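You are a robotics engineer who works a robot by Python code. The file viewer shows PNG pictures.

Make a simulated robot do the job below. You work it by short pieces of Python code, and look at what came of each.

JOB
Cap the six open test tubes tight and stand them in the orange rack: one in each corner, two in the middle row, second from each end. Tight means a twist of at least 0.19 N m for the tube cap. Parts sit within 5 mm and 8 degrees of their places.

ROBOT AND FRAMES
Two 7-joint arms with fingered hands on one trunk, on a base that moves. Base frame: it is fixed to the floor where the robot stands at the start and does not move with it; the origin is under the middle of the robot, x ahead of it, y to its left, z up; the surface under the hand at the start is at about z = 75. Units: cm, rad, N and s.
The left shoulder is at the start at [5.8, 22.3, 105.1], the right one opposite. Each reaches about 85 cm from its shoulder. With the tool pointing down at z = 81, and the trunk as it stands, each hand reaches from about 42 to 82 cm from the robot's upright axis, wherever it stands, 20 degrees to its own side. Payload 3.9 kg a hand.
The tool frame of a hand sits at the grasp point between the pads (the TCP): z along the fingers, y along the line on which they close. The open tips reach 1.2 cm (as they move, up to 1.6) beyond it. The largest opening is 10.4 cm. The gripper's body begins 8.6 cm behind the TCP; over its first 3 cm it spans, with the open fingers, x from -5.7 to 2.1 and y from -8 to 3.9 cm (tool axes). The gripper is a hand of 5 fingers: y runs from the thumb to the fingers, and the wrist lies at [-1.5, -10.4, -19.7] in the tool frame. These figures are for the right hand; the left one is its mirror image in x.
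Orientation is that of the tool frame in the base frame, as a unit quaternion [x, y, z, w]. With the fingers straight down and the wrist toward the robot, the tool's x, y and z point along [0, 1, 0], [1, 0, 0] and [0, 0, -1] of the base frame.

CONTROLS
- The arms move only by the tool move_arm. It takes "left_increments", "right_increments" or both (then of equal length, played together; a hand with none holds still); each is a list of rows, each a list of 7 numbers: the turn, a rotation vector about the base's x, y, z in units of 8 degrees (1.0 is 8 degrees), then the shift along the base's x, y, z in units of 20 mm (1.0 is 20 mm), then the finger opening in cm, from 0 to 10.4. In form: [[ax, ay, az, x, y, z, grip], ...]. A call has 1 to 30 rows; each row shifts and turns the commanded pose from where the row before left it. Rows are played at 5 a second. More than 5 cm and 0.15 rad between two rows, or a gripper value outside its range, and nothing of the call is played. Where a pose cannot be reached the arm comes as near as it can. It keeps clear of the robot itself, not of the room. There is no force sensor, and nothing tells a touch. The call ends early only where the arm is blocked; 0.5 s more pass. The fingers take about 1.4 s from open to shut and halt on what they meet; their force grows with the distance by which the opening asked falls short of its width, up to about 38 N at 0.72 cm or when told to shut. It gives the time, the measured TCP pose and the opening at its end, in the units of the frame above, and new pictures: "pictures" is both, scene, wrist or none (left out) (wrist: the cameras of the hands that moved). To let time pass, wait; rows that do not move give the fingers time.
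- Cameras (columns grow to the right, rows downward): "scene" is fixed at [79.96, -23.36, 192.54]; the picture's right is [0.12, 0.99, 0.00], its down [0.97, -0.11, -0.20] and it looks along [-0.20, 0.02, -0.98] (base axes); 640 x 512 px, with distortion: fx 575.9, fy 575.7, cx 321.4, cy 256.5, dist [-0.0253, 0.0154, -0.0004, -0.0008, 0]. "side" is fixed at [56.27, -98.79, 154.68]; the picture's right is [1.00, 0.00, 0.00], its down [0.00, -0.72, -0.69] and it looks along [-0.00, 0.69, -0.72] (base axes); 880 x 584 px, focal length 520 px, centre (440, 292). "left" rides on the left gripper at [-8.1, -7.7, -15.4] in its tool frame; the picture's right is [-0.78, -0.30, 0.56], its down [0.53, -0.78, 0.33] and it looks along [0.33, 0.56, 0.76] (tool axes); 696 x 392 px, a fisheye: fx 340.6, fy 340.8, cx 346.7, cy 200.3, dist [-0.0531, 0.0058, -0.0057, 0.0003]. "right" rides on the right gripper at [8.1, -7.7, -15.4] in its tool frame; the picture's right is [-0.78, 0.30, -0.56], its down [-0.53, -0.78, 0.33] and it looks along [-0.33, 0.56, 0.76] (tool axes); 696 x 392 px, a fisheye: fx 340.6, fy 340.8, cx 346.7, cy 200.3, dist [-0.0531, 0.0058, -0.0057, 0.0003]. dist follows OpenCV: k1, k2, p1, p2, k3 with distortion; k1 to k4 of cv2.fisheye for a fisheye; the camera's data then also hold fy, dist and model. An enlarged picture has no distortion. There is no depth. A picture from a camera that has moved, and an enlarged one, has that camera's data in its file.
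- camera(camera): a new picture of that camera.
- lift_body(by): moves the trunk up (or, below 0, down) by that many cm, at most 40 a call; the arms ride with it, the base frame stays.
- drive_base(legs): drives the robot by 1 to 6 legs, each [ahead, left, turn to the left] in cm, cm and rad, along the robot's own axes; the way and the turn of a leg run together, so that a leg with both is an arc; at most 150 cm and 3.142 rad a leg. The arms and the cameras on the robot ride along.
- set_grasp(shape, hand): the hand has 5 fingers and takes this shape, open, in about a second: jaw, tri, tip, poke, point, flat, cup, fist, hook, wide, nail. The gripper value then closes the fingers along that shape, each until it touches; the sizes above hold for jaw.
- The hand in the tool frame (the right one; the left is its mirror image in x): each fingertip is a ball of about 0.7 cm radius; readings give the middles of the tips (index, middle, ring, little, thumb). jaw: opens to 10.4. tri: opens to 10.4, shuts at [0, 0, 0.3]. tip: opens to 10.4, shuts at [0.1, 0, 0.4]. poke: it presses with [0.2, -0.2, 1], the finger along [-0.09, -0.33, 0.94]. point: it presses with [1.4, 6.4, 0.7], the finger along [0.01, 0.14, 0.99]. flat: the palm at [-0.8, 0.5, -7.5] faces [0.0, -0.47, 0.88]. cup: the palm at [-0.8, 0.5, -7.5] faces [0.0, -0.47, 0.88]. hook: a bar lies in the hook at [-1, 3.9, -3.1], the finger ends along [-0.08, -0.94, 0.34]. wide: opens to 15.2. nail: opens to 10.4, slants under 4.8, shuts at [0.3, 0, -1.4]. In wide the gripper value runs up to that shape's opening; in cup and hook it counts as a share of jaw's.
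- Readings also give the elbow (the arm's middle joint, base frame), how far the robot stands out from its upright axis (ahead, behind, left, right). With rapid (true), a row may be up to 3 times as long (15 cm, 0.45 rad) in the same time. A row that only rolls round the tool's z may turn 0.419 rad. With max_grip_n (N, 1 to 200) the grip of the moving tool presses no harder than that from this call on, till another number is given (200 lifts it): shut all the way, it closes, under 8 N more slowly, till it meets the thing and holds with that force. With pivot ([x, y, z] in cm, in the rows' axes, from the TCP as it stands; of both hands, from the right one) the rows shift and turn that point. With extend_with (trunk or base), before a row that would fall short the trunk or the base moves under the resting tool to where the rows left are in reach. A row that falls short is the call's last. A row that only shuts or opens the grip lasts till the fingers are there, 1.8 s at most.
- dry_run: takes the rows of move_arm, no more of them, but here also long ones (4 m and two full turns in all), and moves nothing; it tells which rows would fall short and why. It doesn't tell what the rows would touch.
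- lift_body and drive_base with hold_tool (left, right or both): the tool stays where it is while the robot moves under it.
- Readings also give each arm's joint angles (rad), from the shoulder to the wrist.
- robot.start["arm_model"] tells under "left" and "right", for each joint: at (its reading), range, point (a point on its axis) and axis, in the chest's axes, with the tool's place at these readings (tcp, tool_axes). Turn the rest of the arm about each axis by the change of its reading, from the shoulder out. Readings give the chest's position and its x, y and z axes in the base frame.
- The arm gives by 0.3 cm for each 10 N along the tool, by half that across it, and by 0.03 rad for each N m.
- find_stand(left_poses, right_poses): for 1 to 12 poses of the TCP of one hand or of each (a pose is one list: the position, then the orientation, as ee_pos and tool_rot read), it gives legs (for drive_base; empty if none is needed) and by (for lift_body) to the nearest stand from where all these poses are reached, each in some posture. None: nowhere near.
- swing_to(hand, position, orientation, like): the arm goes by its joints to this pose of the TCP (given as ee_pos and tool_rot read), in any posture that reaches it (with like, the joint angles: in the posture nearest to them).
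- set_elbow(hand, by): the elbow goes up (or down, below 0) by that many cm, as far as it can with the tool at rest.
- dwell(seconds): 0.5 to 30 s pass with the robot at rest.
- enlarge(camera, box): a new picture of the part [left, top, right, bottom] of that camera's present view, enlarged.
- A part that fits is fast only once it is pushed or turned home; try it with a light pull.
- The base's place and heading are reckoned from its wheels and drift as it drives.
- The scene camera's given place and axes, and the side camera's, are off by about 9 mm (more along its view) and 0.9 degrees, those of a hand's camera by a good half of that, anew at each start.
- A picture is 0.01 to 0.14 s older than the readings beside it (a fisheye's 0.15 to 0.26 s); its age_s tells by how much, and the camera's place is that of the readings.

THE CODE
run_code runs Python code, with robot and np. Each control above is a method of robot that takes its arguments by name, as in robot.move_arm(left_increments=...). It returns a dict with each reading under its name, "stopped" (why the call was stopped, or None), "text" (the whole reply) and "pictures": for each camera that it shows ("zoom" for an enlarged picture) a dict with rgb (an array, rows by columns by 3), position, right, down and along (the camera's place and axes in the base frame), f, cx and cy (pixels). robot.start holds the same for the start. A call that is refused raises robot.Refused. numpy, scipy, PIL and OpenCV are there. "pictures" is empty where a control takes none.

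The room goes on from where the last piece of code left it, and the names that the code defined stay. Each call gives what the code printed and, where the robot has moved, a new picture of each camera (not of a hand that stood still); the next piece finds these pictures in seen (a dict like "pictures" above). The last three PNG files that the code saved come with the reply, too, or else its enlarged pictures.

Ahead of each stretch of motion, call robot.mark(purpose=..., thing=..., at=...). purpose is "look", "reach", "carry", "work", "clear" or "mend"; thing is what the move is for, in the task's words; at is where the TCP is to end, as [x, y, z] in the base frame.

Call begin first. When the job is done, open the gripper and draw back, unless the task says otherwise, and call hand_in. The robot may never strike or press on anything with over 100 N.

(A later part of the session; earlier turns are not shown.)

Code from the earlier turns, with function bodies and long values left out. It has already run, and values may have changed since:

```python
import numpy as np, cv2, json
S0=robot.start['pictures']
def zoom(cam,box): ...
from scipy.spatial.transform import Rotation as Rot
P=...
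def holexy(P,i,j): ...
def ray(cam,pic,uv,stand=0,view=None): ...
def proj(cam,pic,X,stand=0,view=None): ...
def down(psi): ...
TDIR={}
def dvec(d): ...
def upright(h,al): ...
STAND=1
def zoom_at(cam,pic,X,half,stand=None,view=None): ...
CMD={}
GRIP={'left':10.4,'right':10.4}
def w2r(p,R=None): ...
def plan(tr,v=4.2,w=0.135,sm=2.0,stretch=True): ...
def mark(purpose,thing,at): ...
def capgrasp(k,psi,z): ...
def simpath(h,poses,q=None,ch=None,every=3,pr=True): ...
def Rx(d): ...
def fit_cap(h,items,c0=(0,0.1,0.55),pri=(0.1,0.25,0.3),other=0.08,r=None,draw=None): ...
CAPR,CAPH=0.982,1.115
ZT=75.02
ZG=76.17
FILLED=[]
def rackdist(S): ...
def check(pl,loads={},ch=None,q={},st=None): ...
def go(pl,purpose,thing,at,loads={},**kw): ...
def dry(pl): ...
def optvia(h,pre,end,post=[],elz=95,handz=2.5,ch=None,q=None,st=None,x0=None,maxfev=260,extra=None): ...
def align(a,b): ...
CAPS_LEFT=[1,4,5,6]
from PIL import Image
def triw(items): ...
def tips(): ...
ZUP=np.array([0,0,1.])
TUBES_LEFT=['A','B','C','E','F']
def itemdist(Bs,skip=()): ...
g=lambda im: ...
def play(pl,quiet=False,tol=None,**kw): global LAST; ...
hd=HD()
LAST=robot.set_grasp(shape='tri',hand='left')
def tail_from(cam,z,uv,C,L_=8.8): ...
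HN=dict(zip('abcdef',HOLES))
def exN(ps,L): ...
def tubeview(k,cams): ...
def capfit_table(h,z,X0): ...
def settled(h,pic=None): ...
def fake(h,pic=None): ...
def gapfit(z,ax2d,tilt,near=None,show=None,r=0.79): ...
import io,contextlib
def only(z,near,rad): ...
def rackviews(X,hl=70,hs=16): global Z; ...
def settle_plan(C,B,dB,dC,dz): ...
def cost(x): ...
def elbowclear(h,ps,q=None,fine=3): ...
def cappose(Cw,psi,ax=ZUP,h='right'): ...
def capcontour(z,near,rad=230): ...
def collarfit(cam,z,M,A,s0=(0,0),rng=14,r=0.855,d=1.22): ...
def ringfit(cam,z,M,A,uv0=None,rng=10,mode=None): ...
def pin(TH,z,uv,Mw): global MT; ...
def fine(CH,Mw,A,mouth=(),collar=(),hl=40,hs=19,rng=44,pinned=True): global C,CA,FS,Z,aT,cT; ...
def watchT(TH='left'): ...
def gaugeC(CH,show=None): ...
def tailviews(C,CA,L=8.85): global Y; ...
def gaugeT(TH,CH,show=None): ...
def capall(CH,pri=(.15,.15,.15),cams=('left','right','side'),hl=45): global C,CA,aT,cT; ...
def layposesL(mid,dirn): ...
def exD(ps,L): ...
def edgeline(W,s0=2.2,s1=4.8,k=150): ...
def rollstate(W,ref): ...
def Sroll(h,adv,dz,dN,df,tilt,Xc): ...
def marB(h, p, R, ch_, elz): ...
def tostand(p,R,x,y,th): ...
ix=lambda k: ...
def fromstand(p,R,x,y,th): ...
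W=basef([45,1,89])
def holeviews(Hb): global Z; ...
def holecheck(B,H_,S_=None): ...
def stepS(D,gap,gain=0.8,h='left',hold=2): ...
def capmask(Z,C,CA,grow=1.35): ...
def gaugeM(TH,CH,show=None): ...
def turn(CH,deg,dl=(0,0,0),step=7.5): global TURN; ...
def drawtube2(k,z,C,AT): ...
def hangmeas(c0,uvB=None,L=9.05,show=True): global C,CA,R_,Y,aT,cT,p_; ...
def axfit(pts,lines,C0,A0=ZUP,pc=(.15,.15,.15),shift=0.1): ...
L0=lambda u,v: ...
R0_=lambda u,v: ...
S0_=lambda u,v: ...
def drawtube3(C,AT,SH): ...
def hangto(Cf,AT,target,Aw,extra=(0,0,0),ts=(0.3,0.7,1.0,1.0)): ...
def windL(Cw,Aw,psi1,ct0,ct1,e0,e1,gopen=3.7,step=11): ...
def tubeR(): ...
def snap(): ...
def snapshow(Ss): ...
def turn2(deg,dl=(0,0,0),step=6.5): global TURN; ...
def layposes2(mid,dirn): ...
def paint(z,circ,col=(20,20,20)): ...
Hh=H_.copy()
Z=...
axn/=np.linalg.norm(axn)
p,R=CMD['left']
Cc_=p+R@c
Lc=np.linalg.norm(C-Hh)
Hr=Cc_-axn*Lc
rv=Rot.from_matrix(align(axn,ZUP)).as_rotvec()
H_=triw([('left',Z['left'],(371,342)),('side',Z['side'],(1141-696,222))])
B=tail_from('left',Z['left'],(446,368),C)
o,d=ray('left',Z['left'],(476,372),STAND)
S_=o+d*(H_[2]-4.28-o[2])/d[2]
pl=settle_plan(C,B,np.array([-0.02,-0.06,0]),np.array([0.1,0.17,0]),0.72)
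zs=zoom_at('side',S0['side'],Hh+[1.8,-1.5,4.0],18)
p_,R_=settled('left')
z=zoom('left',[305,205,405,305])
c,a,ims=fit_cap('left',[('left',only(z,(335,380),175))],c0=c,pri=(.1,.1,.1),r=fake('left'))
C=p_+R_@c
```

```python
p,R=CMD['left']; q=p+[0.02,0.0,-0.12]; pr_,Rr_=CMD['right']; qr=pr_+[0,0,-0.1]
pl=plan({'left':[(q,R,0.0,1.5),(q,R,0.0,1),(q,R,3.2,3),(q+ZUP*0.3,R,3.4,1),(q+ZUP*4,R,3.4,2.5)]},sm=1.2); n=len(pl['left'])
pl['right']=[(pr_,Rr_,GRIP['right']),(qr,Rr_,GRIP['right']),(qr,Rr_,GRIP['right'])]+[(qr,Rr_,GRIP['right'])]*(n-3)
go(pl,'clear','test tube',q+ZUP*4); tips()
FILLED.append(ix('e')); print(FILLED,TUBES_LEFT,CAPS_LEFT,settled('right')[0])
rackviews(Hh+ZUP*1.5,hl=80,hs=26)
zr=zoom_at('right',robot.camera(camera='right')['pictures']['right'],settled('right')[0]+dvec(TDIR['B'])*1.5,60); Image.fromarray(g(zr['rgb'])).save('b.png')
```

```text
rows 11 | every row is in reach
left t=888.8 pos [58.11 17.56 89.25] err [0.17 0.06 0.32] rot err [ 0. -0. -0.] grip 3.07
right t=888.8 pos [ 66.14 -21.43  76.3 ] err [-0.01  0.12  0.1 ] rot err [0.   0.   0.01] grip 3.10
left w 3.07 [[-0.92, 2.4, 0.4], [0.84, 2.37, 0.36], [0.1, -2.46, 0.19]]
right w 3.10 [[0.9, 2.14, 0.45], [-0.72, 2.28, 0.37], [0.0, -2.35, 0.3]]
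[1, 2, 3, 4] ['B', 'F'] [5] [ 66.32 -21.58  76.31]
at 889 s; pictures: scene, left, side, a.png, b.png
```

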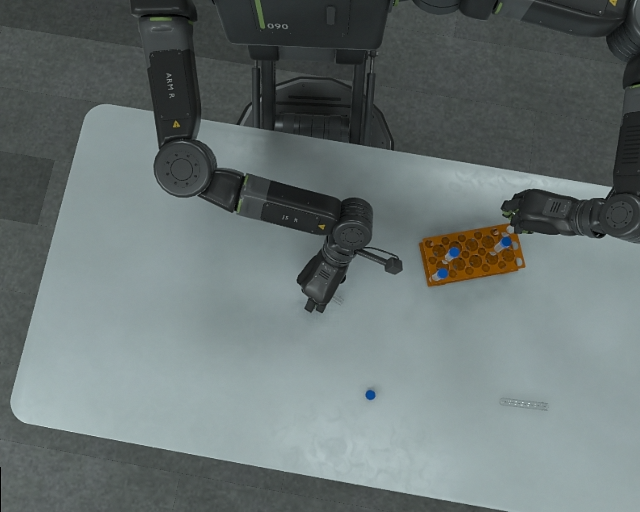

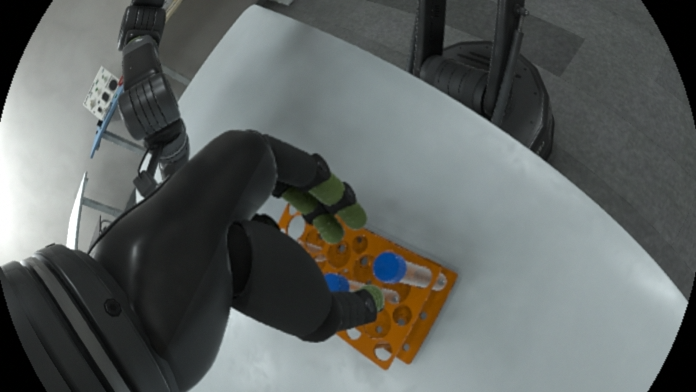

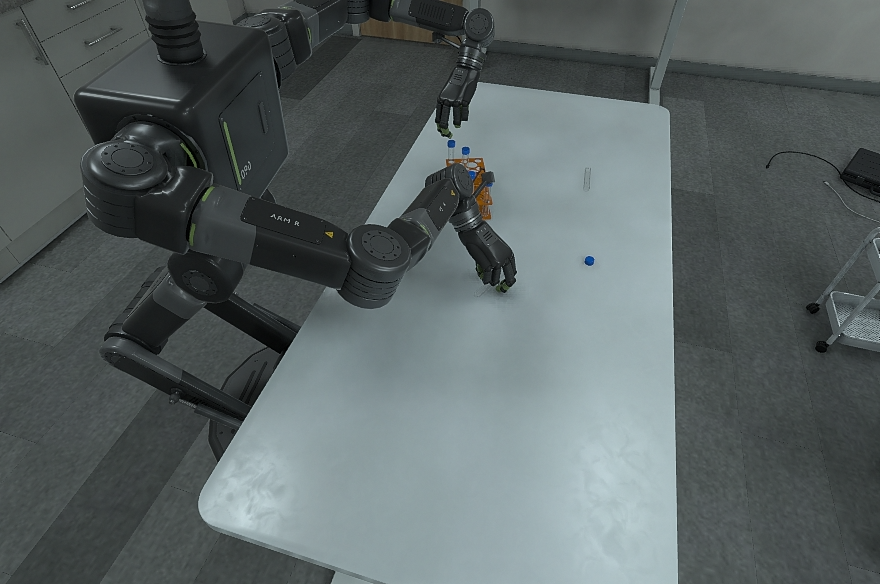

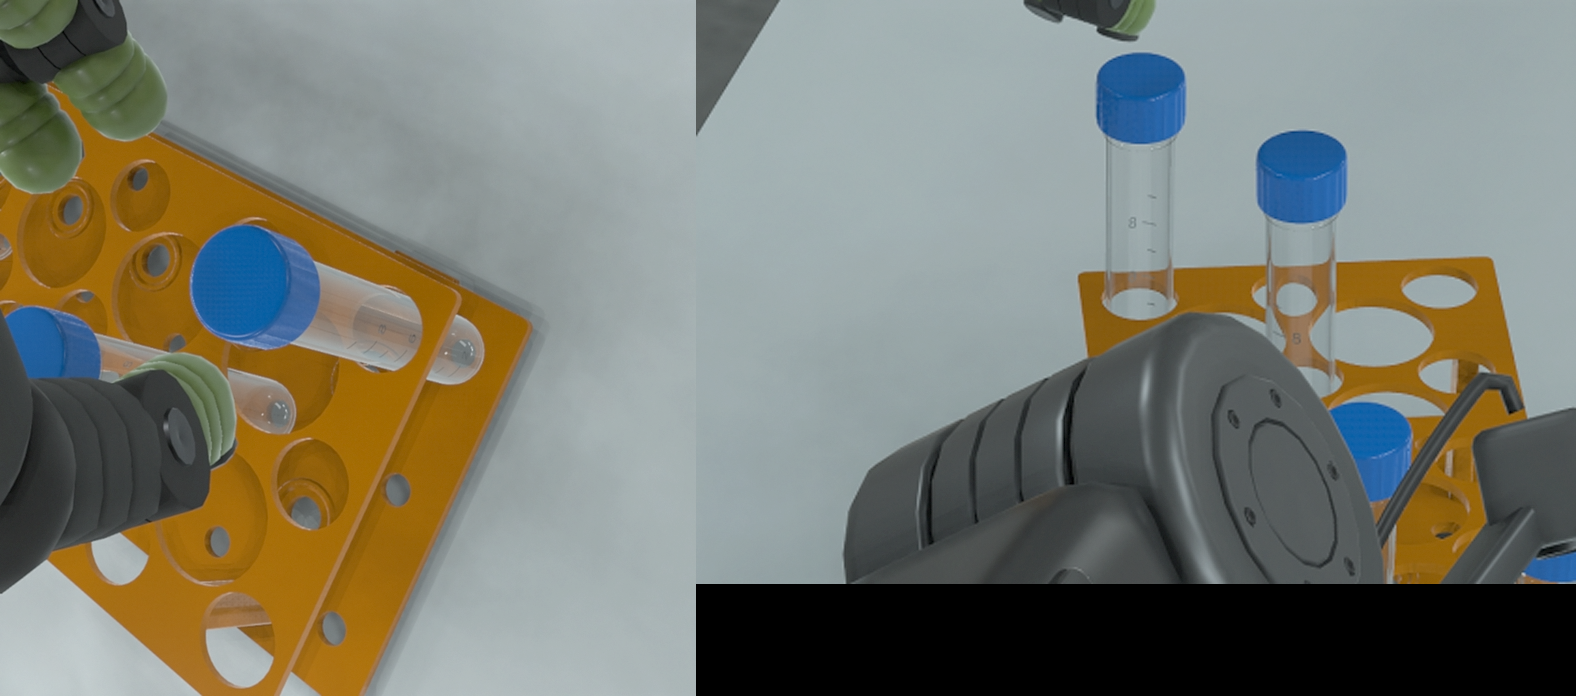

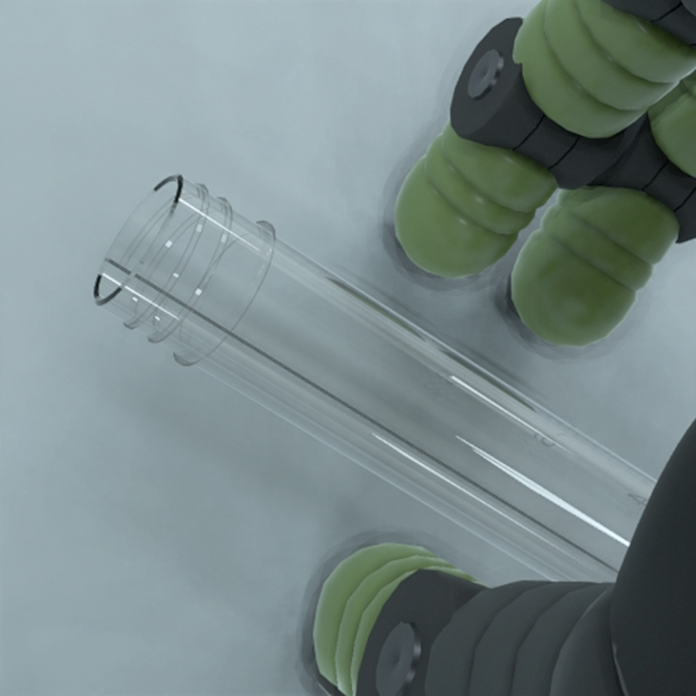

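```python
sh=[]
for nm in 'ed':
    X=np.r_[holexy(P,*HN[nm])+[0.05,0.15],84.7]
    for hl in(16,12,9):
        z=zoom_at('side',S0['side'],X,hl); u=proj('side',z,np.array([X+ZUP*0.35]),STAND)[0]; print(nm,hl,end=' '); gapfit(only2(z,u) if 'only2' in globals() else paint(z,[(*proj('side',z,np.array([np.r_[holexy(P,*HN[o]),85.05]]),STAND)[0],1.35*4.2*440/hl/1.0*0.62) for o in 'ed' if o!=nm]),np.array([0,1.]),32,near=u,show=sh if hl==12 else None,r=0.855)
Image.fromarray(np.hstack(sh)).save('b.png')
p,R=CMD['left']; PLS={}
for psi in(-60,-45,-30,-15,0):
    pc,Rc=capgrasp(5,psi,ZG); pc=w2r(pc)
    wl=[(p+[6,-1,2.5],down(-112),3.5,2),(np.r_[p[:2]*0.35+pc[:2]*0.65+[2,4],89.0],down((psi*0.65-122*0.35)),3.5),(pc+ZUP*6.5+(p-pc)*[0.03,0.03,0],Rc,3.4),(pc+ZUP*2.6,Rc,3.4,2)]; pl=plan({'left':wl}); PLS[psi]=pl
    s=io.StringIO()
    with contextlib.redirect_stdout(s): Bs=check(plan({'left':wl+[(pc,Rc,3.0,2)]}))
    print(psi,s.getvalue().split('\n')[0]); print('   ',s.getvalue().split('\n')[1][-60:])
```

```text
e 16 collar line 0.808 below cap centre; tilt 31 cost 6 score 286
e 12 collar line 0.808 below cap centre; tilt 31 cost 6 score 281
e 9 collar line 0.808 below cap centre; tilt 31 cost 6 score 285
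d 16 collar line 0.796 below cap centre; tilt 32 cost 5 score 330
d 12 collar line 0.796 below cap centre; tilt 32 cost 5 score 327
d 9 collar line 0.796 below cap centre; tilt 32 cost 5 score 326
-60 left: arm-table 16.3 hand-table -0.0 rack 2.6(row 0) joint margin 0.18(j4) maxdq 0.21 ikerr 0.037 end q [ 1.39  0.14 -2.01  0.22  2.61 -0.85 -1.15] elbow [ 54.  -0. 105.]
     9.5  9.9 11.1 11.   8.1  6.4  6.1  5.9  4.7  3.9  3.4  3.2]
-45 left: arm-table 16.3 hand-table -0.0 rack 2.6(row 0) joint margin 0.43(j4) maxdq 0.15 ikerr 0.000 end q [ 1.42  0.23 -1.91  0.47  2.23 -0.64 -0.66] elbow [ 54.   3. 106.]
     9.7 10.4 11.7  9.2  6.5  5.7  6.3  6.5  5.8  4.8  4.   3.7]
-30 left: arm-table 16.3 hand-table -0.0 rack 2.6(row 0) joint margin 0.35(j3) maxdq 0.25 ikerr 0.000 end q [ 1.51  0.27 -2.15  0.69  1.99 -0.45 -0.  ] elbow [ 55.   4. 109.]
    10.1 11.  11.6  8.   5.8  6.1  7.7  6.9  5.4  4.2  3.5  3.3]
-15 left: arm-table 16.3 hand-table -0.0 rack 2.6(row 0) joint margin 0.21(j3) maxdq 0.31 ikerr 0.000 end q [ 1.58  0.22 -2.33  0.78  1.67 -0.44  0.69] elbow [ 55.   2. 111.]
    11.4 11.1  8.2  6.2  6.1  7.6  6.8  5.9  4.8  3.6  2.8  2.5]
0 left: arm-table 16.3 hand-table -0.0 rack 2.6(row 0) joint margin 0.29(j3) maxdq 0.33 ikerr 0.000 end q [ 1.57  0.19 -2.27  0.79  1.38 -0.61  1.14] elbow [ 55.   1. 110.]
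    10.7  8.3  6.5  6.5  7.3  6.5  6.4  5.4  4.   2.8  2.   1.7]
at 889 s; pictures: b.png
```

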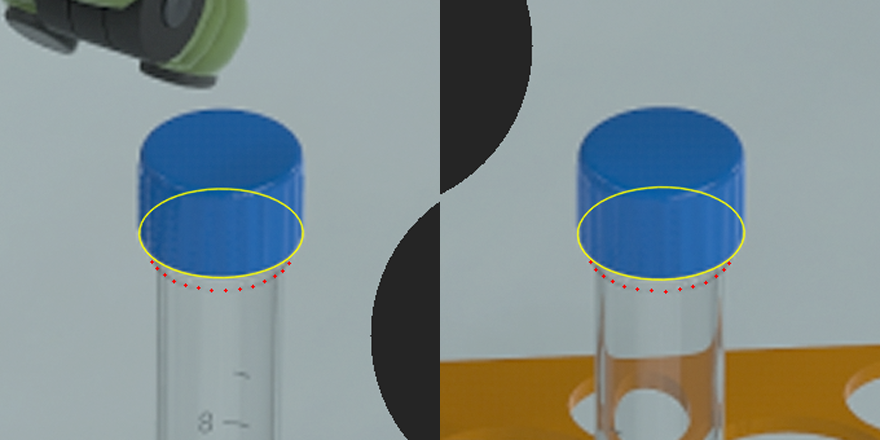

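```python
tubeview('B',('right',))
for i in range(3):
    print(settled('right')[0], LAST['right_fingertips'])
```

```text
[ 66.32 -21.58  76.31] [[0.9, 2.14, 0.45], [-0.72, 2.28, 0.37], [-2.53, -0.64, -5.46], [-3.71, -0.83, -6.17], [0.0, -2.35, 0.3]]
[ 66.32 -21.58  76.31] [[0.9, 2.14, 0.45], [-0.72, 2.28, 0.37], [-2.53, -0.64, -5.46], [-3.71, -0.83, -6.17], [0.0, -2.35, 0.3]]
[ 66.32 -21.58  76.31] [[0.9, 2.14, 0.45], [-0.72, 2.28, 0.37], [-2.53, -0.64, -5.46], [-3.71, -0.83, -6.17], [0.0, -2.35, 0.3]]
at 889 s; pictures: a.png
```

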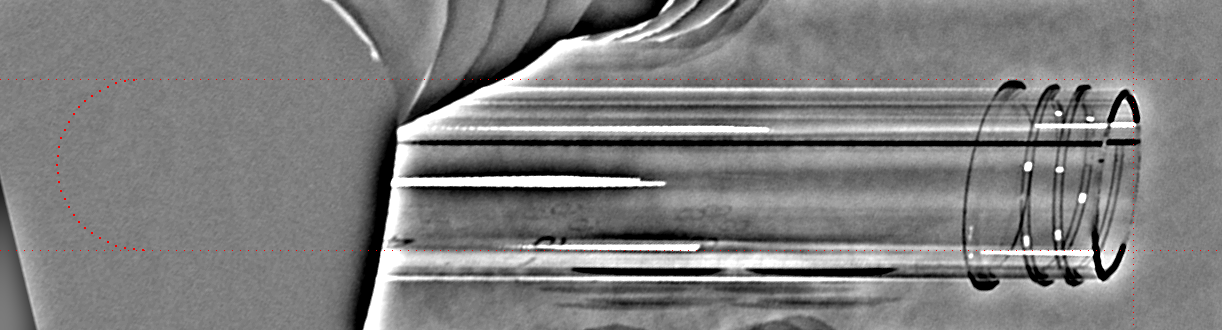

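```python
pc,Rc=capgrasp(5,-45,ZG); pc=w2r(pc); pl=PLS[-45]; n=len(pl['left']); pl['right']=[(*CMD['right'],GRIP['right'])]*(n-1)+[(*CMD['right'],0.0)]
Bs=check(pl); itemdist(Bs,skip=('B',5)); print(np.round([rackdist(np.vstack(x)) for x in Bs['left']],1))
go(pl,'reach','tube cap',pc,max_grip_n=7); tips()
p_,R_=settled('left'); Xc=np.r_[P['cap5'],ZT+CAPH/2]; zl=zoom_at('left',robot.camera(camera='left')['pictures']['left'],Xc,45)
o=capfit_table('left',zl,Xc); Xc1=o[0]; c,a,ims=fit_cap('left',[('left',zl)],c0=R_.T@(Xc1-p_),pri=(.3,.3,.15),r=fake('left')); print(R_.T@(Xc1-p_),R_.T@(Xc-p_),p_)
zr=zoom_at('right',robot.camera(camera='right')['pictures']['right'],settled('right')[0]+dvec(TDIR['B'])*1.5,60); Image.fromarray(np.hstack([cv2.resize(g(ims[0]),(696,696)),g(zr['rgb'])])).save('a.png')
```

```text
left: arm-table 19.0 hand-table 2.6 rack 2.6(row 0) joint margin 0.43(j6) maxdq 0.15 ikerr 0.000 end q [ 1.48  0.28 -1.95  0.58  2.2  -0.63 -0.57] elbow [ 55.   4. 108.]
right: arm-table 16.2 hand-table 0.0 rack 8.7(row 0) joint margin 0.34(j6) maxdq 0.00 ikerr 0.000 end q [ 1.23 -0.06 -1.64  1.29  0.58 -1.67  1.96] elbow [ 45. -43. 101.]
left-right clearance [19.6 19.4 18.5 16.8 14.4 12.1 10.6  9.7 10.4 11.7  9.3  6.6  5.7  6.2  6.5  6.2  5.7]
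left to loose parts 18.9 (row 9)
right to loose parts 34.4 (row 0)
[ 2.6  2.7  3.5  4.3  5.3  7.2  6.7  7.7 10.2 11.5 12.6 13.9 15.8 15.6 14.2 13.  12.6]
rows 16 | every row is in reach
left t=892.5 pos [ 87.66 -14.73  78.96] err [0.1  0.   0.19] rot err [ 0.01 -0.    0.  ] grip 3.12
right t=892.5 pos [ 66.15 -21.34  76.32] err [-0.    0.21  0.12] rot err [0.   0.   0.01] grip 1.93
left w 3.12 [[-0.96, 2.49, 0.33], [0.84, 2.37, 0.36], [0.02, -2.47, 0.24]]
right w 1.93 [[0.88, 1.76, 0.32], [-0.81, 1.45, 0.44], [-0.01, -1.92, 0.33]]
cap at [ 87.93 -14.98  75.58] shift [ 0.06 -0.11] cost 16.7
cap centre [-0.13  0.29  3.39] +- [0.01 0.01 0.03] tilt deg (x,y) [-1.  -1.1] +- [1. 1.] shifts [ 0. -0.] cost 12.3
[-0.15  0.27  3.34] [-0.12  0.15  3.34] [ 87.85 -14.7   78.92]
at 893 s; pictures: scene, right, left, side, a.png
```

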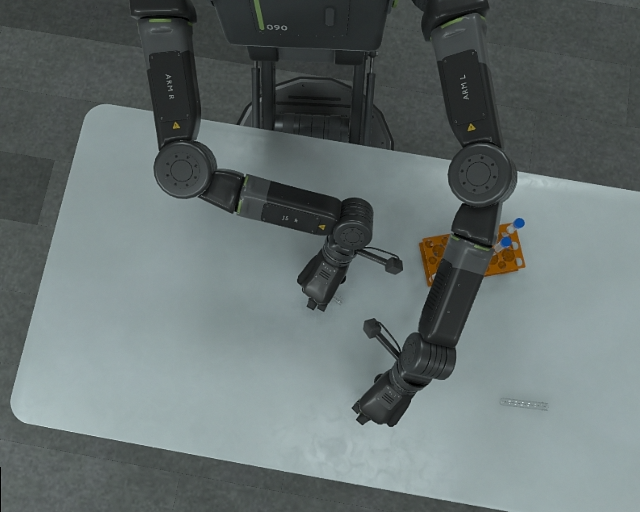

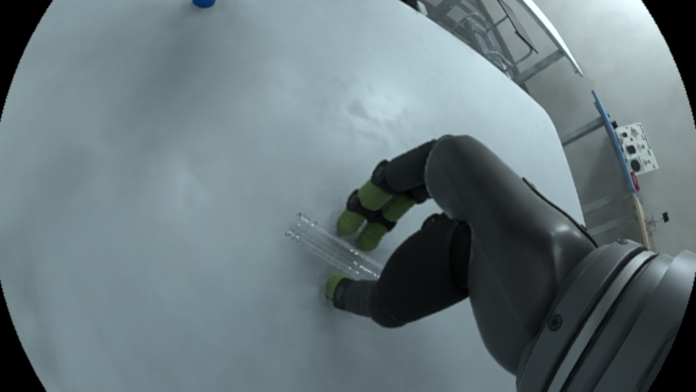

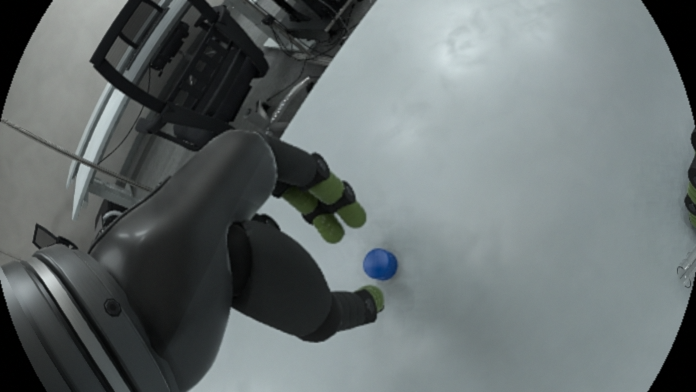

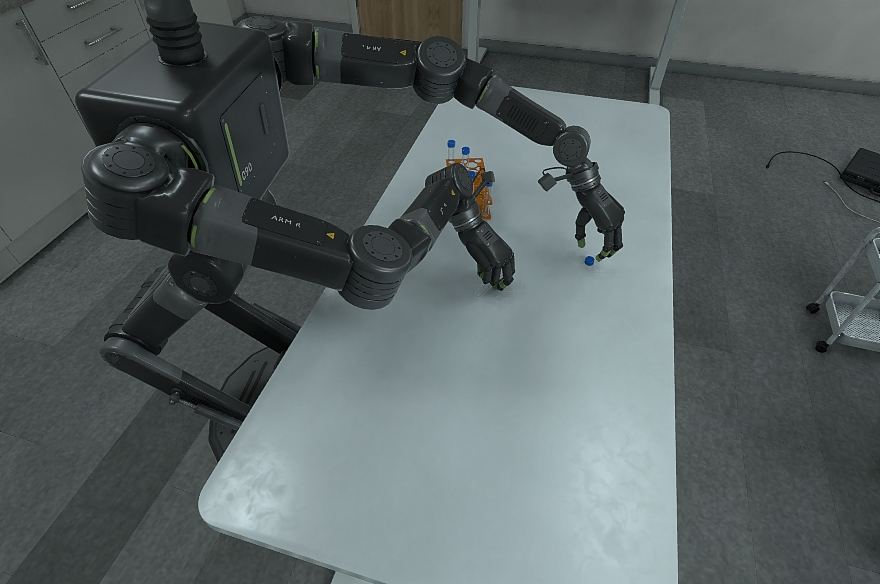

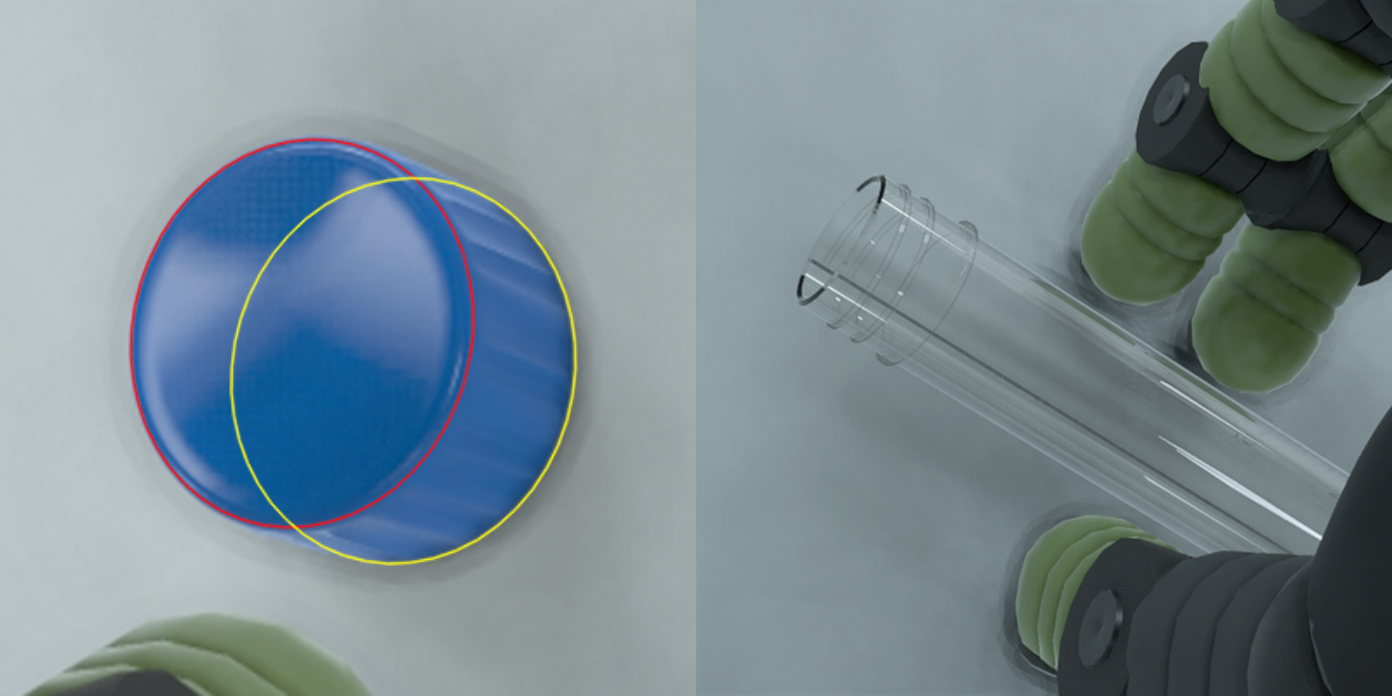

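```python
cm=(c+R_.T@(Xc1-p_))/2; p,R=CMD['left']; R2=R@Rx(-1.5); q=p+R@cm-R2@[-0.02,0.12,0.66]; print(q)
pl=plan({'left':[(q+ZUP*0.6,R2,3.0,2),(q,R2,2.9,2)]},sm=1.2); n=len(pl['left']); pr_,Rr_=CMD['right']; pl['right']=[(pr_,Rr_,0.0)]+[(pr_+ZUP*0.1,Rr_,0.0)]*(n-1)
mark('reach','tube cap',q); play(pl,max_grip_n=7); tips()
z=zoom('left',[305,205,405,305]); c,a,ims=fit_cap('left',[('left',z)],c0=(0,0.12,0.66),pri=(.3,.3,.15),r=fake('left')); print(settled('left')[0],settled('right')[0])
zr=zoom_at('right',robot.camera(camera='right')['pictures']['right'],settled('right')[0]+dvec(TDIR['B'])*1.5,60); Image.fromarray(np.hstack([g(z['rgb']),g(zr['rgb'])])).save('a.png')
```

```text
[ 87.57 -14.92  76.06]
left t=895.1 pos [ 87.73 -14.8   76.31] err [0.16 0.12 0.25] rot err [ 0.01 -0.   -0.  ] grip 2.96
right t=895.1 pos [ 66.2  -21.38  76.29] err [ 0.05  0.17 -0.01] rot err [ 0. -0.  0.] grip 1.26
left w 2.96 [[-0.94, 2.23, 0.37], [0.88, 2.23, 0.37], [0.01, -2.26, 0.17]]
right w 1.26 [[0.82, 1.09, 0.42], [-0.89, 1.14, 0.34], [0.08, -1.51, 0.27]]
cap centre [-0.06  0.23  0.73] +- [0.01 0.01 0.02] tilt deg (x,y) [-2.3 -1.2] +- [0.7 0.8] shifts [ 0. -0.] cost 11.9
[ 87.76 -14.86  76.4 ] [ 66.32 -21.54  76.24]
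at 895 s; pictures: scene, right, left, side, a.png
```

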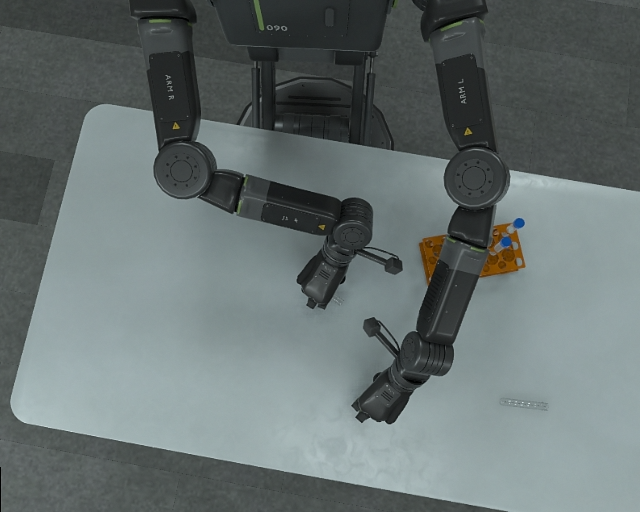

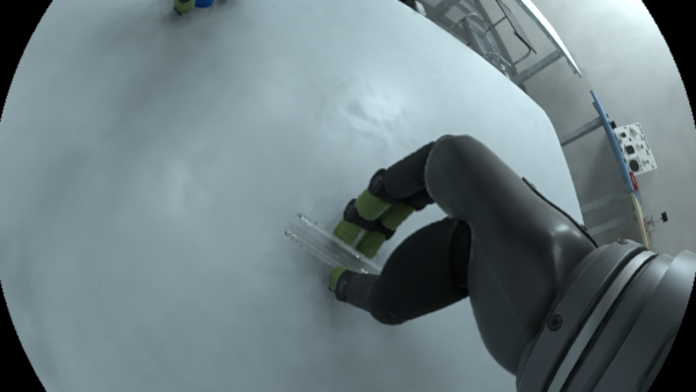

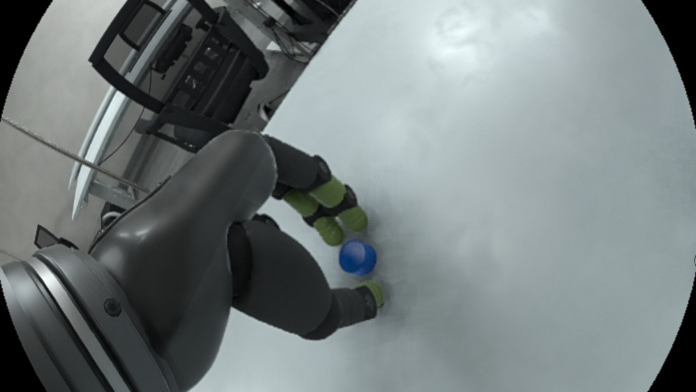

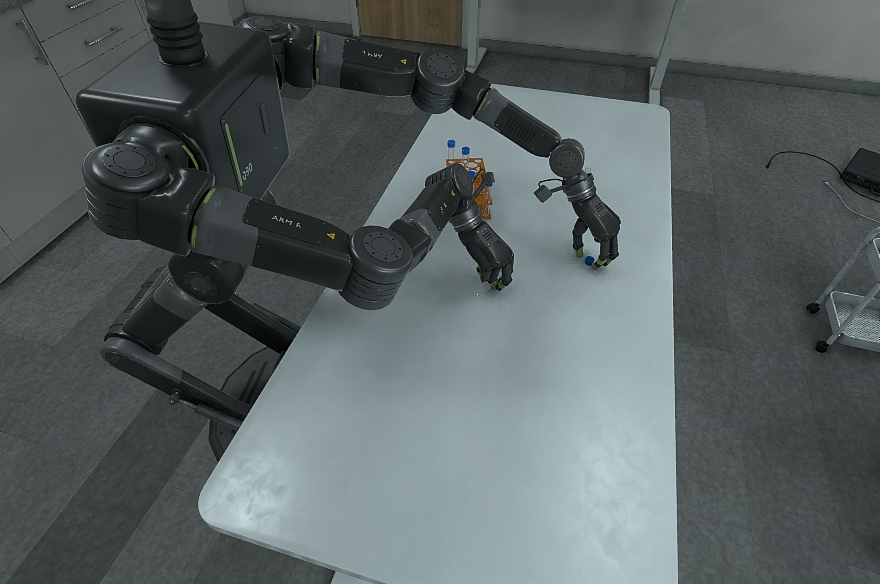

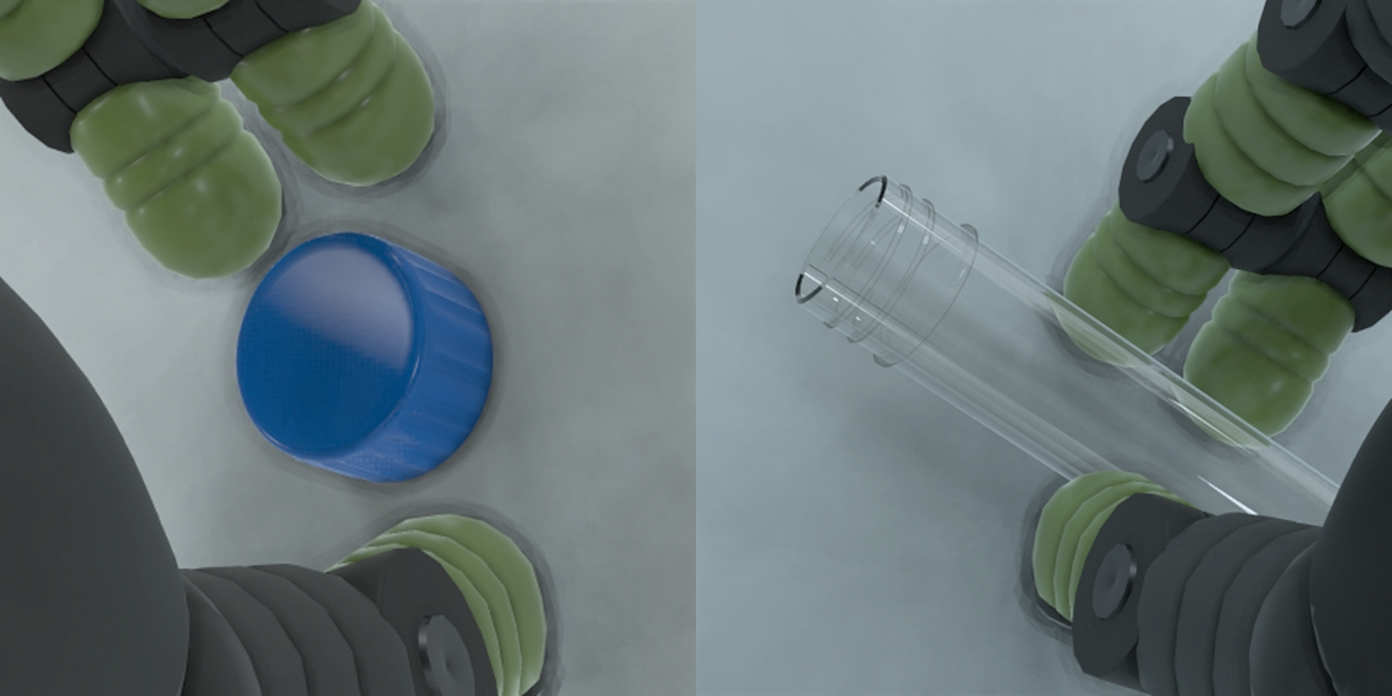

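```python
p,R=CMD['left']; q=p+R@[-0.04,0.12,0.06]; mark('reach','tube cap',q); play({'left':[(p,R,GRIP['left']),(q,R,GRIP['left']),(q,R,GRIP['left'])]})
z=zoom('left',[305,205,405,305]); c,a,ims=fit_cap('left',[('left',z)],c0=(0,0.12,0.66),pri=(.3,.3,.15),r=fake('left')); print(settled('left')[0])
assert c[2]<0.72 and abs(c[0])<0.12 and abs(c[1]-0.1)<0.14
play({'left':[(q,R,GRIP['left']),(q,R,0.0)]},max_grip_n=5); tips()
z=zoom('left',[305,205,405,305]); c,a,ims=fit_cap('left',[('left',z)],c0=(0,0.12,0.66),pri=(.3,.3,.15),r=fake('left')); Image.fromarray(g(z['rgb'])).save('a.png')
```

```text
left t=895.6 pos [ 87.62 -14.93  76.31] err [-0.01  0.1   0.3 ] rot err [ 0.01 -0.   -0.  ] grip 2.75
cap centre [-0.07  0.18  0.69] +- [0.01 0.01 0.02] tilt deg (x,y) [-0.4  0.2] +- [0.6 0.7] shifts [ 0. -0.] cost 16.3
[ 87.78 -14.97  76.39]
left t=896.7 pos [ 87.58 -14.93  76.26] err [-0.05  0.1   0.25] rot err [ 0.01 -0.   -0.  ] grip 1.44
left w 1.44 [[-0.82, 1.21, 0.37], [0.9, 1.39, 0.35], [0.06, -1.65, 0.33]]
right w 1.25 [[0.82, 1.09, 0.42], [-0.89, 1.14, 0.34], [-0.02, -1.48, 0.31]]
cap centre [0.02 0.   0.73] +- [0.02 0.01 0.03] tilt deg (x,y) [-2.  -2.6] +- [1.2 1.7] shifts [0. 0.] cost 2.6
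at 897 s; pictures: scene, left, side, a.png
```

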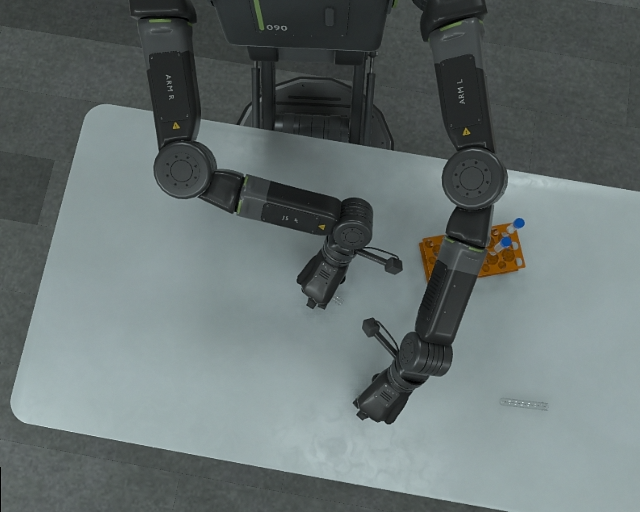

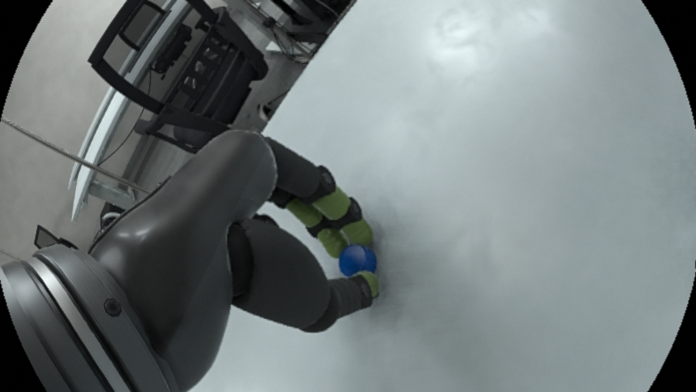

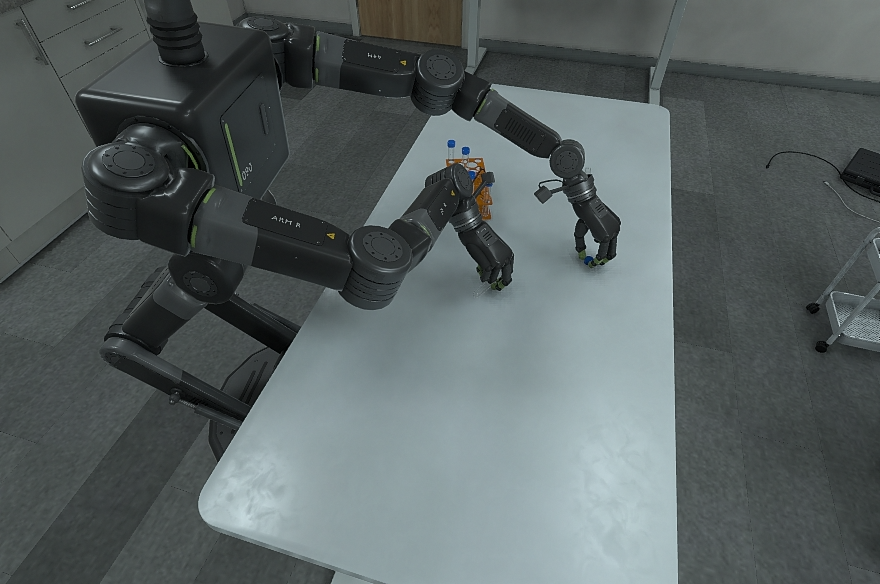

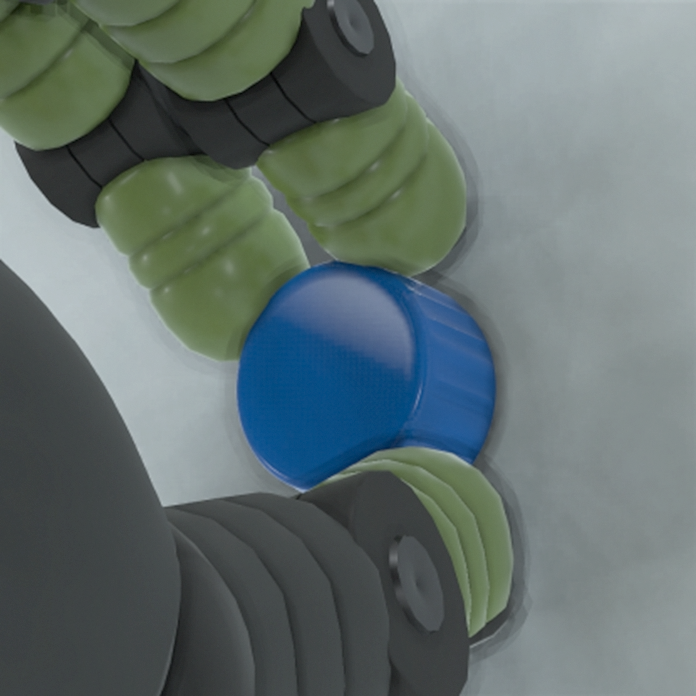

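```python
pl_,Rl_=CMD['left']; pr_,Rr_=CMD['right']; RL=down(hd+10); CF=c.copy(); pLh=W+ZUP*(4.0+2.36)-RL@CF
mark('carry','test tube and its cap',pLh)
play({'left':[(pl_,Rl_,0.0),(pl_+ZUP*0.15,Rl_,0.0),(pl_+ZUP*0.35,Rl_,0.0),(pl_+ZUP*0.7,Rl_,0.0),(pl_+ZUP*1.2,Rl_,0.0)],'right':[(pr_,Rr_,0.0),(pr_+ZUP*0.1,Rr_,0.0),(pr_+ZUP*0.3,Rr_,0.0),(pr_+ZUP*0.7,Rr_,0.0),(pr_+ZUP*1.2,Rr_,0.0)]}); tips()
z=zoom('left',[305,205,405,305]); c,a,ims=fit_cap('left',[('left',z)],c0=(0,0.0,0.7),pri=(.2,.2,.1),r=fake('left'))
zr=zoom_at('right',robot.camera(camera='right')['pictures']['right'],settled('right')[0]+dvec(TDIR['B'])*1.5,60); Image.fromarray(np.hstack([g(z['rgb']),g(zr['rgb'])])).save('a.png')
TUBES_LEFT.remove('B'); CAPS_LEFT.remove(5); CF=c.copy(); cT=c.copy(); aT=a.copy(); pLh=W+ZUP*(4.0+2.3)-RL@CF
RU=upright('right',hd+112); TG=np.array([0,-0.15,0.45]); pU=W-RU@TG; LOADR={'right':((4.0,-.15,.45),(-5,-.15,.45))}; pl_,Rl_=CMD['left']; pr_,Rr_=CMD['right']
wr=optvia('right',[(pr_+ZUP*2.0,Rr_,0.0,2)],(pU,RU,0.0),elz=90,maxfev=120,extra=exN)
wl=[(pl_+ZUP*3,Rl_,0.0,2),(np.r_[75,-13,93.0],down(-30),0.0,9),(pLh+ZUP*3+(pl_-pLh)*[0.15,0.15,0],RL,0.0,7),(pLh,RL,0.0,4)]
pl=plan({'right':wr,'left':wl},sm=2); Bs=check(pl,loads=LOADR); itemdist(Bs); d=dry(pl); L=simpath('right',pl['right'],every=4)
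```

```text
left t=898.0 pos [ 87.55 -14.88  77.45] err [-0.08  0.15  0.24] rot err [ 0.01 -0.   -0.  ] grip 1.34
right t=898.0 pos [ 66.23 -21.46  77.43] err [ 0.08  0.09 -0.07] rot err [ 0.   -0.    0.01] grip 1.25
left w 1.34 [[-0.97, 1.03, 0.4], [0.86, 1.31, 0.43], [-0.03, -1.41, 0.29]]
right w 1.25 [[0.82, 1.09, 0.42], [-0.89, 1.14, 0.34], [-0.02, -1.48, 0.31]]
cap centre [0.02 0.06 0.7 ] +- [0.01 0.01 0.03] tilt deg (x,y) [-3.4 -1.4] +- [1.1 1.7] shifts [-0.  0.] cost 2.8
right via [-0.1  -0.12  0.01 -0.22  0.2   0.44] cost 0.71
left: arm-table 17.1 hand-table 1.1 rack 11.2(row 0) joint margin 0.05(j3) maxdq 0.21 ikerr 0.000 end q [ 2.41  0.04 -2.3   1.97  1.44 -0.96  2.06] elbow [ 47.  -2. 136.]
right: arm-table 6.5 hand-table 1.0 rack 9.6(row 0) joint margin 0.28(j6) maxdq 0.14 ikerr 0.000 end q [ 0.51  0.52 -0.7   1.56  2.21 -0.73  0.04] elbow [ 26. -59.  88.]
left-right clearance [3.9 4.1 4.5 5.1 4.9 3.9 2.9 2.1 1.6 1.6 2.3 3.4 4.4 4.6 4.7 5.1 5.7 6.6 6.6 6.  4.9 3.4 2.2 1.4 1.2]
left to loose parts 22.5 (row 0)
right to loose parts 35.0 (row 0)
rows 24 | every row is in reach
right 0 [ 1.25 -0.05 -1.62  1.32  0.59 -1.7   1.95] el [ 46. -43. 101.] err 0.000 dq 0.00
right 4 [ 1.28 -0.   -1.59  1.41  0.62 -1.71  1.92] el [ 46. -45. 102.] err 0.000 dq 0.05
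right 8 [ 1.27  0.27 -1.46  1.65  0.8  -1.41  1.65] el [ 44. -54. 103.] err 0.000 dq 0.09
right 12 [ 1.22  0.47 -1.34  1.65  1.18 -1.13  1.17] el [ 41. -60. 102.] err 0.000 dq 0.14
right 16 [ 1.03  0.62 -1.18  1.68  1.47 -0.83  0.86] el [ 35. -63.  99.] err 0.000 dq 0.08
right 20 [ 0.73  0.64 -0.93  1.64  1.92 -0.66  0.38] el [ 30. -63.  93.] err 0.000 dq 0.14
right 24 [ 0.51  0.52 -0.7   1.56  2.21 -0.73  0.04] el [ 26. -59.  88.] err 0.000 dq 0.02
at 898 s; pictures: scene, right, left, side, a.png
```

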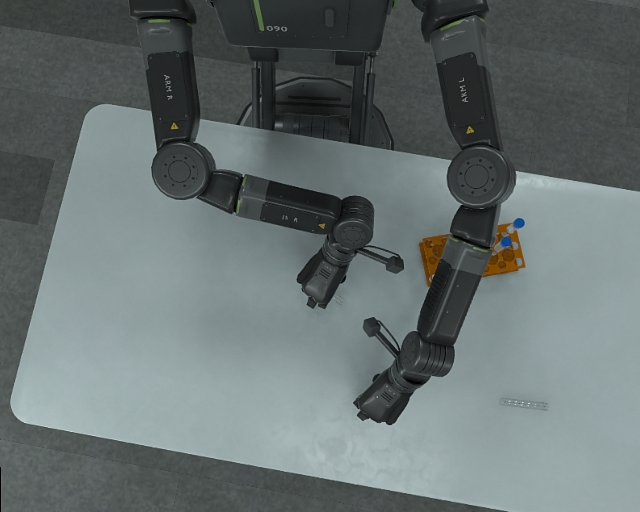

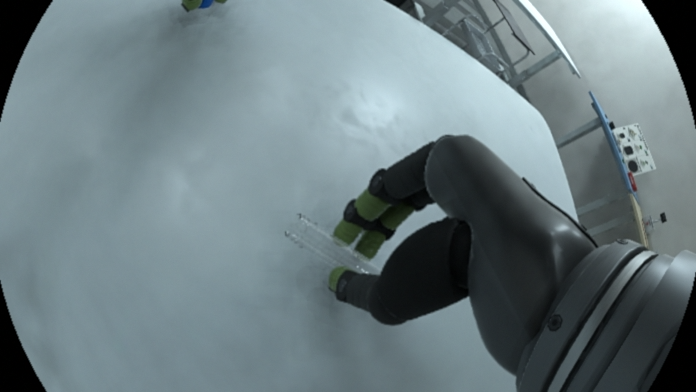

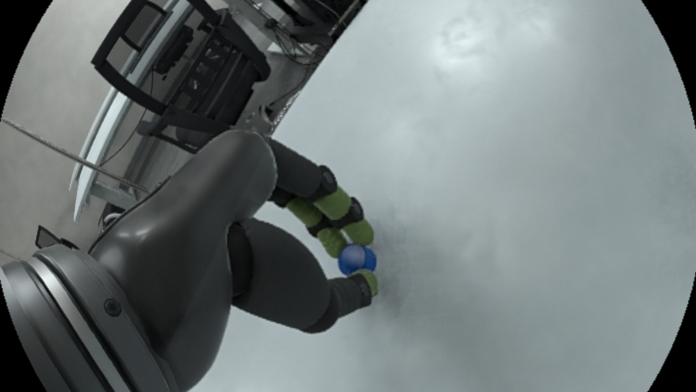

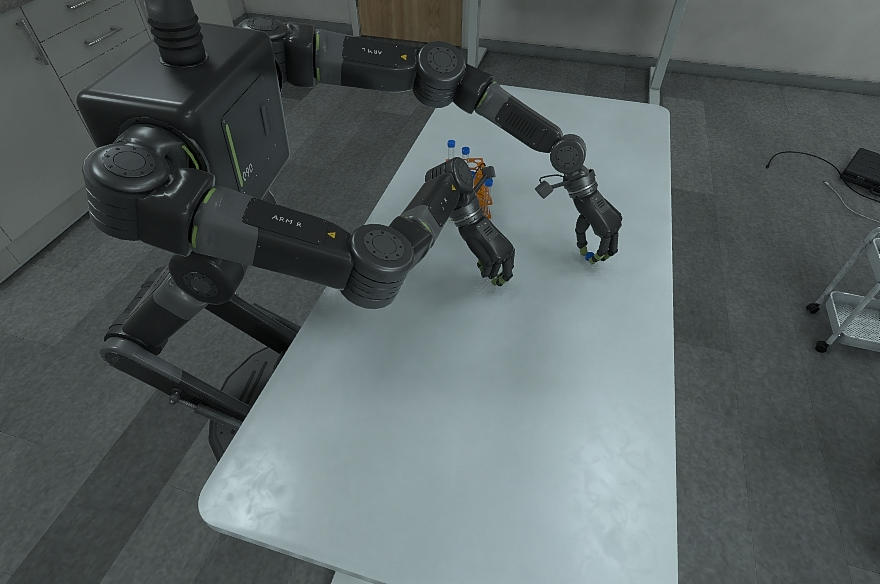

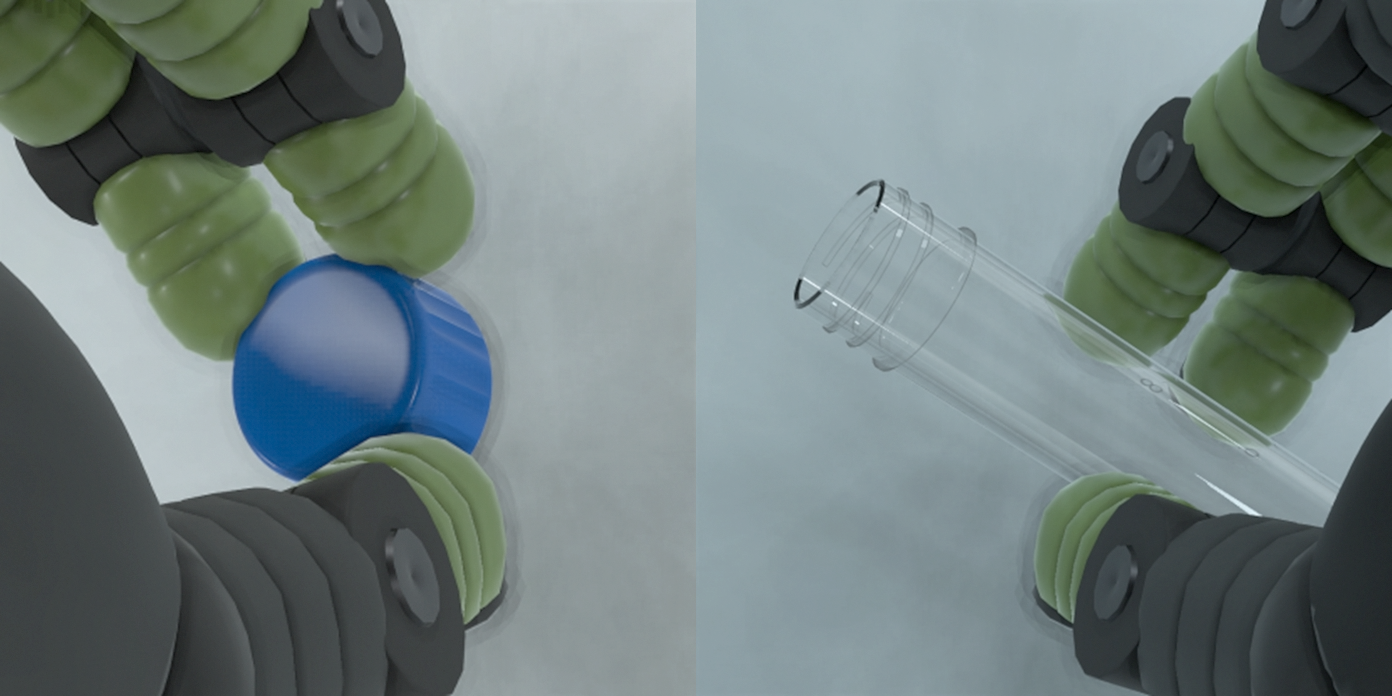

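```python
res=[]
for vx,vy,vz,ps,dl in [(75,-8,90,-50,9),(72,-8,92,-50,10),(72,-6,90,-40,10),(70,-10,94,-55,11),(70,-8,94,-65,11),(68,-12,94,-50,12),(68,-8,92,-40,12),(70,-6,92,-30,11)]:
    wl=[(pl_+ZUP*3+[-1,1,0],Rl_,0.0,3),(np.r_[vx,vy,vz],down(ps),0.0,dl),(pLh+ZUP*2.5+(pl_-pLh)*[0.12,0.2,0],RL,0.0,8),(pLh,RL,0.0,4)]
    pl=plan({'right':wr,'left':wl},sm=2,stretch=False); s=io.StringIO()
    with contextlib.redirect_stdout(s): Bs=check(pl,loads=LOADR)
    t=s.getvalue().split('\n'); dd=[(np.linalg.norm(np.vstack(l)[:,None,:3]-np.vstack(r_)[None,:,:3],axis=2)-np.vstack(l)[:,None,3]-np.vstack(r_)[None,:,3]).min() for l,r_ in zip(Bs['left'],Bs['right'])]
    print((vx,vy,vz,ps,dl),len(pl['left']),'clear %.1f'%min(dd[:-4]),t[0][35:]); res.append(pl)
```

```text
(75, -8, 90, -50, 9) 27 clear 3.1  rack 10.4(row 13) joint margin 0.05(j3) maxdq 0.47 ikerr 0.000 end q [ 2.35  0.09 -2.23  1.97  1.4  -1.05  2.04] elbow [ 48.  -1. 134.]
(72, -8, 92, -50, 10) 28 clear 3.1  rack 10.0(row 13) joint margin 0.06(j3) maxdq 0.41 ikerr 0.000 end q [ 2.34  0.1  -2.22  1.97  1.39 -1.06  2.04] elbow [ 48.  -1. 134.]
(72, -6, 90, -40, 10) 28 clear 3.1  rack 7.7(row 14) joint margin 0.06(j3) maxdq 0.29 ikerr 0.000 end q [ 2.27  0.14 -2.15  1.97  1.35 -1.15  2.02] elbow [ 50.   1. 132.]
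(70, -10, 94, -55, 11) 29 clear 3.1  rack 11.2(row 0) joint margin 0.07(j3) maxdq 0.42 ikerr 0.000 end q [ 2.37  0.07 -2.26  1.97  1.42 -1.01  2.05] elbow [ 48.  -1. 135.]
(70, -8, 94, -65, 11) 30 clear 2.8  rack 10.1(row 14) joint margin 0.07(j3) maxdq 0.46 ikerr 0.000 end q [ 2.37  0.07 -2.26  1.97  1.42 -1.01  2.05] elbow [ 47.  -2. 135.]
(68, -12, 94, -50, 12) 30 clear 3.1  rack 11.2(row 0) joint margin 0.05(j3) maxdq 0.32 ikerr 0.000 end q [ 2.36  0.08 -2.25  1.97  1.41 -1.03  2.05] elbow [ 48.  -1. 134.]
(68, -8, 92, -40, 12) 30 clear 3.1  rack 8.5(row 15) joint margin 0.05(j3) maxdq 0.21 ikerr 0.000 end q [ 2.27  0.14 -2.15  1.97  1.35 -1.15  2.02] elbow [ 50.   1. 132.]
(70, -6, 92, -30, 11) 29 clear 3.1  rack 7.9(row 14) joint margin 0.05(j3) maxdq 0.21 ikerr 0.000 end q [ 2.27  0.14 -2.15  1.97  1.35 -1.14  2.02] elbow [ 50.   0. 132.]
at 898 s; pictures: none, as the robot has not moved
```

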